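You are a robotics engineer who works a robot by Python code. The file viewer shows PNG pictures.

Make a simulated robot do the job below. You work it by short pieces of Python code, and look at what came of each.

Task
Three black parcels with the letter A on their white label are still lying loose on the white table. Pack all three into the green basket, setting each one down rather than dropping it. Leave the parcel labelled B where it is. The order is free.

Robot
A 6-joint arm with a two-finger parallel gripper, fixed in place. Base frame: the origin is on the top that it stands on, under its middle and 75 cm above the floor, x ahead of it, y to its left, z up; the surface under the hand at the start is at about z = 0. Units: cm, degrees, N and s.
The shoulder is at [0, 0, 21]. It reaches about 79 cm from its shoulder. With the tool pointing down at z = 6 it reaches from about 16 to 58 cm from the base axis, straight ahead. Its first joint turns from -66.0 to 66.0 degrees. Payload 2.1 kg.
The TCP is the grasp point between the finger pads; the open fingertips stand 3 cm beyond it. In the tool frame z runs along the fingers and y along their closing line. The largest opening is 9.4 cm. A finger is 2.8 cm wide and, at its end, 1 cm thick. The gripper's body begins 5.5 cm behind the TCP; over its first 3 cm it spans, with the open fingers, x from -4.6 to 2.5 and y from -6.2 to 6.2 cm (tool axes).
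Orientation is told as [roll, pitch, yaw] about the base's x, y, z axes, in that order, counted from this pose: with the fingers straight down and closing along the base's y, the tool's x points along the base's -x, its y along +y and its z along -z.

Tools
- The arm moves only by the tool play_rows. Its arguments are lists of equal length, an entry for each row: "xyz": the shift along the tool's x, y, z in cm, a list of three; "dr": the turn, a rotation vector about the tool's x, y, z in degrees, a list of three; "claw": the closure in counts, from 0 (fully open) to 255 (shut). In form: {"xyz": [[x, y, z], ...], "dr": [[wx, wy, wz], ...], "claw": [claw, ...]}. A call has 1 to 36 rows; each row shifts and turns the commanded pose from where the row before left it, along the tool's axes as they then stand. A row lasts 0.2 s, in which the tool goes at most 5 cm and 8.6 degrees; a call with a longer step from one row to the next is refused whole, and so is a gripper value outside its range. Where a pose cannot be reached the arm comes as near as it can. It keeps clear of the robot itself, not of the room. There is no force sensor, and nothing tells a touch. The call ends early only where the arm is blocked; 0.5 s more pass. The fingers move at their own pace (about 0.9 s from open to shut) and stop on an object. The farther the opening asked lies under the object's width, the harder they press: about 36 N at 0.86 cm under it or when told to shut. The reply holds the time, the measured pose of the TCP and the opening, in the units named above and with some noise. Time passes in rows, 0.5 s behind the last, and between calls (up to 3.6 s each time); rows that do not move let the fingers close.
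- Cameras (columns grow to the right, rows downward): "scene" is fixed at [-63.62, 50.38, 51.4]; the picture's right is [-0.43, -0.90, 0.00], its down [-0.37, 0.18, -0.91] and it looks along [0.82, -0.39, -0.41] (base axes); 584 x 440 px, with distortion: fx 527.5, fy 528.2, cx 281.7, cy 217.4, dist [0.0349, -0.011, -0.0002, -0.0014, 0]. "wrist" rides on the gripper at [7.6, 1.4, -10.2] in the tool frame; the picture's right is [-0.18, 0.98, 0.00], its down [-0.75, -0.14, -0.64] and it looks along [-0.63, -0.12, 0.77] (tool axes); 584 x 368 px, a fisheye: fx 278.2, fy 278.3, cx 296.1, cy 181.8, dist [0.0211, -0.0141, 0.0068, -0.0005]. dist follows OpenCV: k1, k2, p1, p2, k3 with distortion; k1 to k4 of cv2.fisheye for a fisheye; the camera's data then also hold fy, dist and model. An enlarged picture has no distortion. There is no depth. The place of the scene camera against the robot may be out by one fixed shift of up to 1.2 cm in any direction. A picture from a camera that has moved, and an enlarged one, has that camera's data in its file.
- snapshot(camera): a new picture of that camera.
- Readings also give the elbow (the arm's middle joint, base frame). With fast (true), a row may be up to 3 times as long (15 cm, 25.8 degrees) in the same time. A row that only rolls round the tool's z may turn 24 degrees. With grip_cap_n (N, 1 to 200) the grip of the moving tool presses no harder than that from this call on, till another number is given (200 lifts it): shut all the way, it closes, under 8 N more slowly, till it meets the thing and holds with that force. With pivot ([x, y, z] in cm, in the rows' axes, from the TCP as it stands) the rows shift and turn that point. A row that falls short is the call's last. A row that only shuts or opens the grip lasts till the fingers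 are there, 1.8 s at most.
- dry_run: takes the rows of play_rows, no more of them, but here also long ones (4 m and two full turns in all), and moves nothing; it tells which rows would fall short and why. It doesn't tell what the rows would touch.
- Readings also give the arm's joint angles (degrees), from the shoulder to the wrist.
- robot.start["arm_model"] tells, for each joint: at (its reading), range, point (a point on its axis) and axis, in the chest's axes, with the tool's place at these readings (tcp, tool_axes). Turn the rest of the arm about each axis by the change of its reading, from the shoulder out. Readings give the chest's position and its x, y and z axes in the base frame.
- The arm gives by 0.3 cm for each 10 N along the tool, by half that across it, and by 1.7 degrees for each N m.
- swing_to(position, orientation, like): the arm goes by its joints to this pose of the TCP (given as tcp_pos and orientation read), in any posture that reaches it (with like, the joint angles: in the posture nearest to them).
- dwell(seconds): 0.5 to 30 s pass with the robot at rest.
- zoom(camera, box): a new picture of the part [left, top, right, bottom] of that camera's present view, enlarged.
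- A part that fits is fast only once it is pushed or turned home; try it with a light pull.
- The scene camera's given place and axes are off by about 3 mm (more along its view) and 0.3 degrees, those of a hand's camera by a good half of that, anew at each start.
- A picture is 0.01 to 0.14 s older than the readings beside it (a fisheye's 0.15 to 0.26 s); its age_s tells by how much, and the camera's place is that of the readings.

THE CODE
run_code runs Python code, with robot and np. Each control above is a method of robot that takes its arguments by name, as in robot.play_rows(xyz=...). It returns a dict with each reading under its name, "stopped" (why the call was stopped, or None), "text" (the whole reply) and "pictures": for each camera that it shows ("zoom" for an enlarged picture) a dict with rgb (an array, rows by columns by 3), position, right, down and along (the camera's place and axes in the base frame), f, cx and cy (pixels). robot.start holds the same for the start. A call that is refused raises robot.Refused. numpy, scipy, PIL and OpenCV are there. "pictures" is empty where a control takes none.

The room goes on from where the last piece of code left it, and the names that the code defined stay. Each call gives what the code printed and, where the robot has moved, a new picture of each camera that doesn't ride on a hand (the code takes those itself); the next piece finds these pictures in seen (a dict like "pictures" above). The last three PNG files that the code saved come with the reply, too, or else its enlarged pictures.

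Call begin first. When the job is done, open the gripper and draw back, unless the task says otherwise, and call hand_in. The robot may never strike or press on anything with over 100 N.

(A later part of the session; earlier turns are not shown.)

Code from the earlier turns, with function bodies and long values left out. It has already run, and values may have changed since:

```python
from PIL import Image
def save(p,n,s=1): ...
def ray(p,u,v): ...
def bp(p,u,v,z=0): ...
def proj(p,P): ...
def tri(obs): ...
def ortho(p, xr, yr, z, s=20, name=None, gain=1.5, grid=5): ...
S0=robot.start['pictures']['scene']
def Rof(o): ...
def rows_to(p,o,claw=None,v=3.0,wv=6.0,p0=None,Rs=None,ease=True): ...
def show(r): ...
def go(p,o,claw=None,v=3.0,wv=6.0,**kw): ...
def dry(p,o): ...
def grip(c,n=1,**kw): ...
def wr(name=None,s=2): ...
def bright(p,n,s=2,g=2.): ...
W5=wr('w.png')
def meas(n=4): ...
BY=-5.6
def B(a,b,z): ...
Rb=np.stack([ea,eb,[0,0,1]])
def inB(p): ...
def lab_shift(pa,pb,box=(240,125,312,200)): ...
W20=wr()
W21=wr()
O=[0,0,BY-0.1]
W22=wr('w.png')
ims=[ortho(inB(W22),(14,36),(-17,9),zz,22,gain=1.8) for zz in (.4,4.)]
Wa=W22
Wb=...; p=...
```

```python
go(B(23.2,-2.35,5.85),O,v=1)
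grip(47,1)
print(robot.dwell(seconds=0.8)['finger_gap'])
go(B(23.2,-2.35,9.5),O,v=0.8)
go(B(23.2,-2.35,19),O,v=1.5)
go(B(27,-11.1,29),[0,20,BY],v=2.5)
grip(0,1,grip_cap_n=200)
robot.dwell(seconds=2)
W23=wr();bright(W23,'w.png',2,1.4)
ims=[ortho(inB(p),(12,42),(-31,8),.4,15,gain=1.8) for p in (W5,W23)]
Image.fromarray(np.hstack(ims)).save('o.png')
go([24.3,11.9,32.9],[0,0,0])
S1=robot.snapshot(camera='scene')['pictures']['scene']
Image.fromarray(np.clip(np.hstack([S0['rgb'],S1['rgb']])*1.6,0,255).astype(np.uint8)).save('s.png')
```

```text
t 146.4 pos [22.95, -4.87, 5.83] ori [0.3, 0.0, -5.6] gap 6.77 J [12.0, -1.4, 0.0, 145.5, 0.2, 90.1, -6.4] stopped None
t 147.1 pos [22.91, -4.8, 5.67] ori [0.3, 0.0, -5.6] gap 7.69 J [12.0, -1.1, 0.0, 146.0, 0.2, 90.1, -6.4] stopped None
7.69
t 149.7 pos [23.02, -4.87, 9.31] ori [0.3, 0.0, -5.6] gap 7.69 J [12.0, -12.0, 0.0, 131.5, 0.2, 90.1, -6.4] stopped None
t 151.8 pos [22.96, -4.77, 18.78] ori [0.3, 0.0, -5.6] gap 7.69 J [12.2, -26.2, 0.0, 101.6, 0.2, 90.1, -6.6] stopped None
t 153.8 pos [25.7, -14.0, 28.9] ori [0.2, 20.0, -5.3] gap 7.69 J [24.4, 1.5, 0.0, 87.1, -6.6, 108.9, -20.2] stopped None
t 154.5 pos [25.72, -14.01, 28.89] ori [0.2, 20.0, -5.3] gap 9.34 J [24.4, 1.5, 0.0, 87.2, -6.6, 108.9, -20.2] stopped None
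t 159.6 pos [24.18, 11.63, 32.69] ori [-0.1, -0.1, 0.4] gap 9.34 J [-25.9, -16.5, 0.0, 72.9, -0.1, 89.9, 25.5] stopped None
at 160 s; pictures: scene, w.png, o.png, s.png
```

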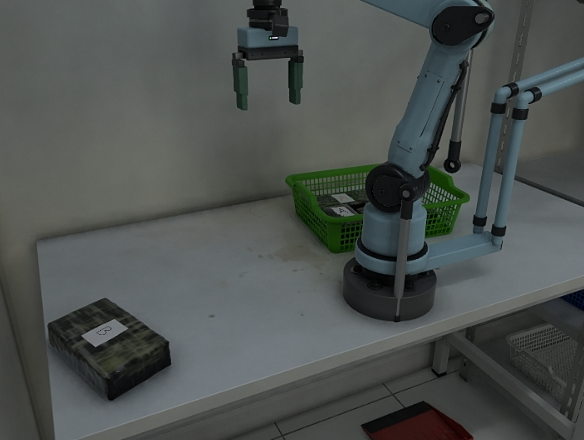

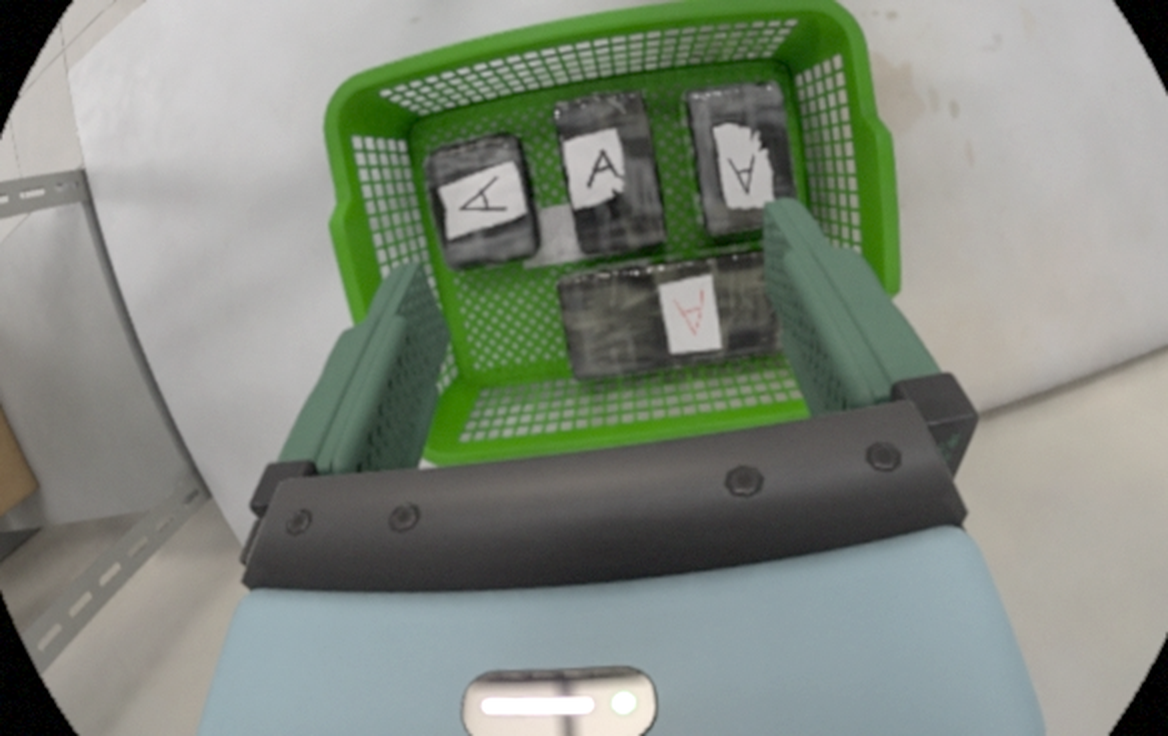

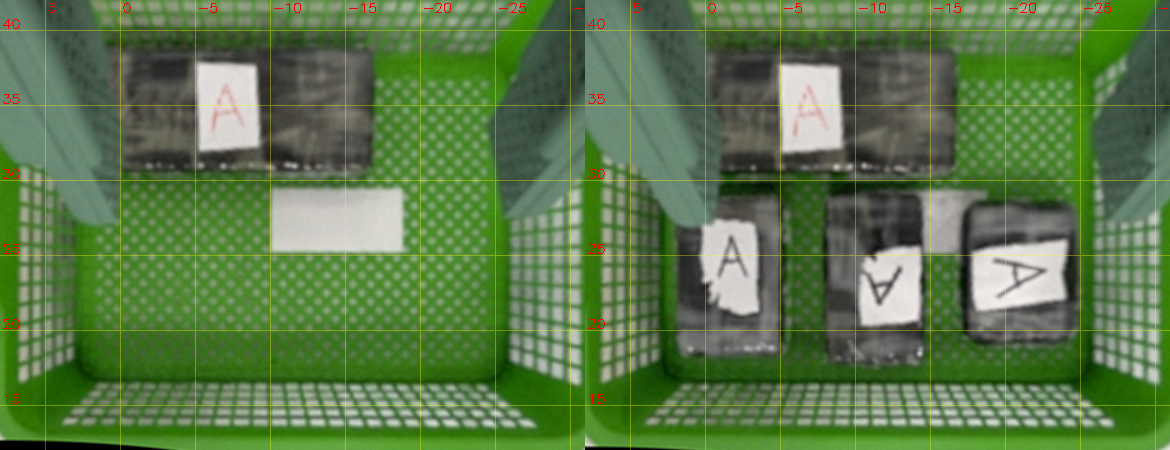

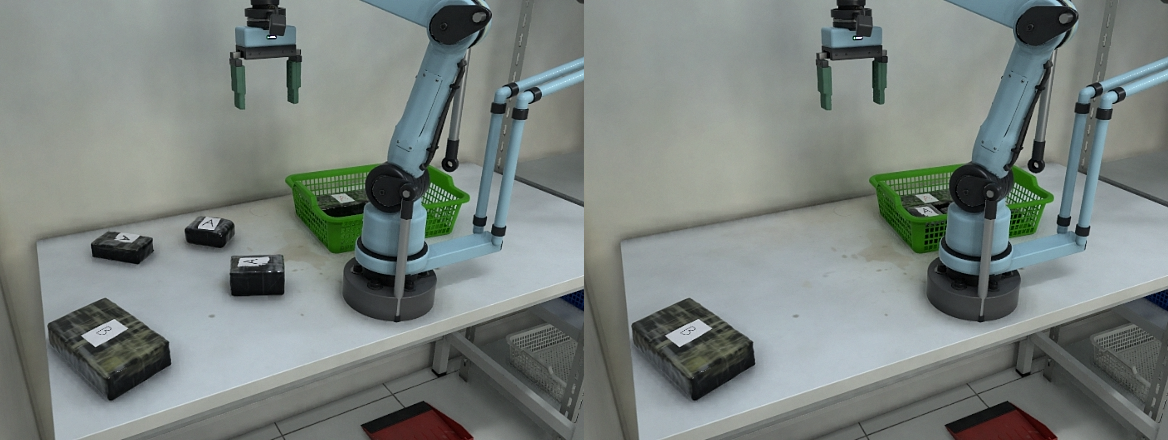

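Request:
hand_in()

```text
Handed in.
```

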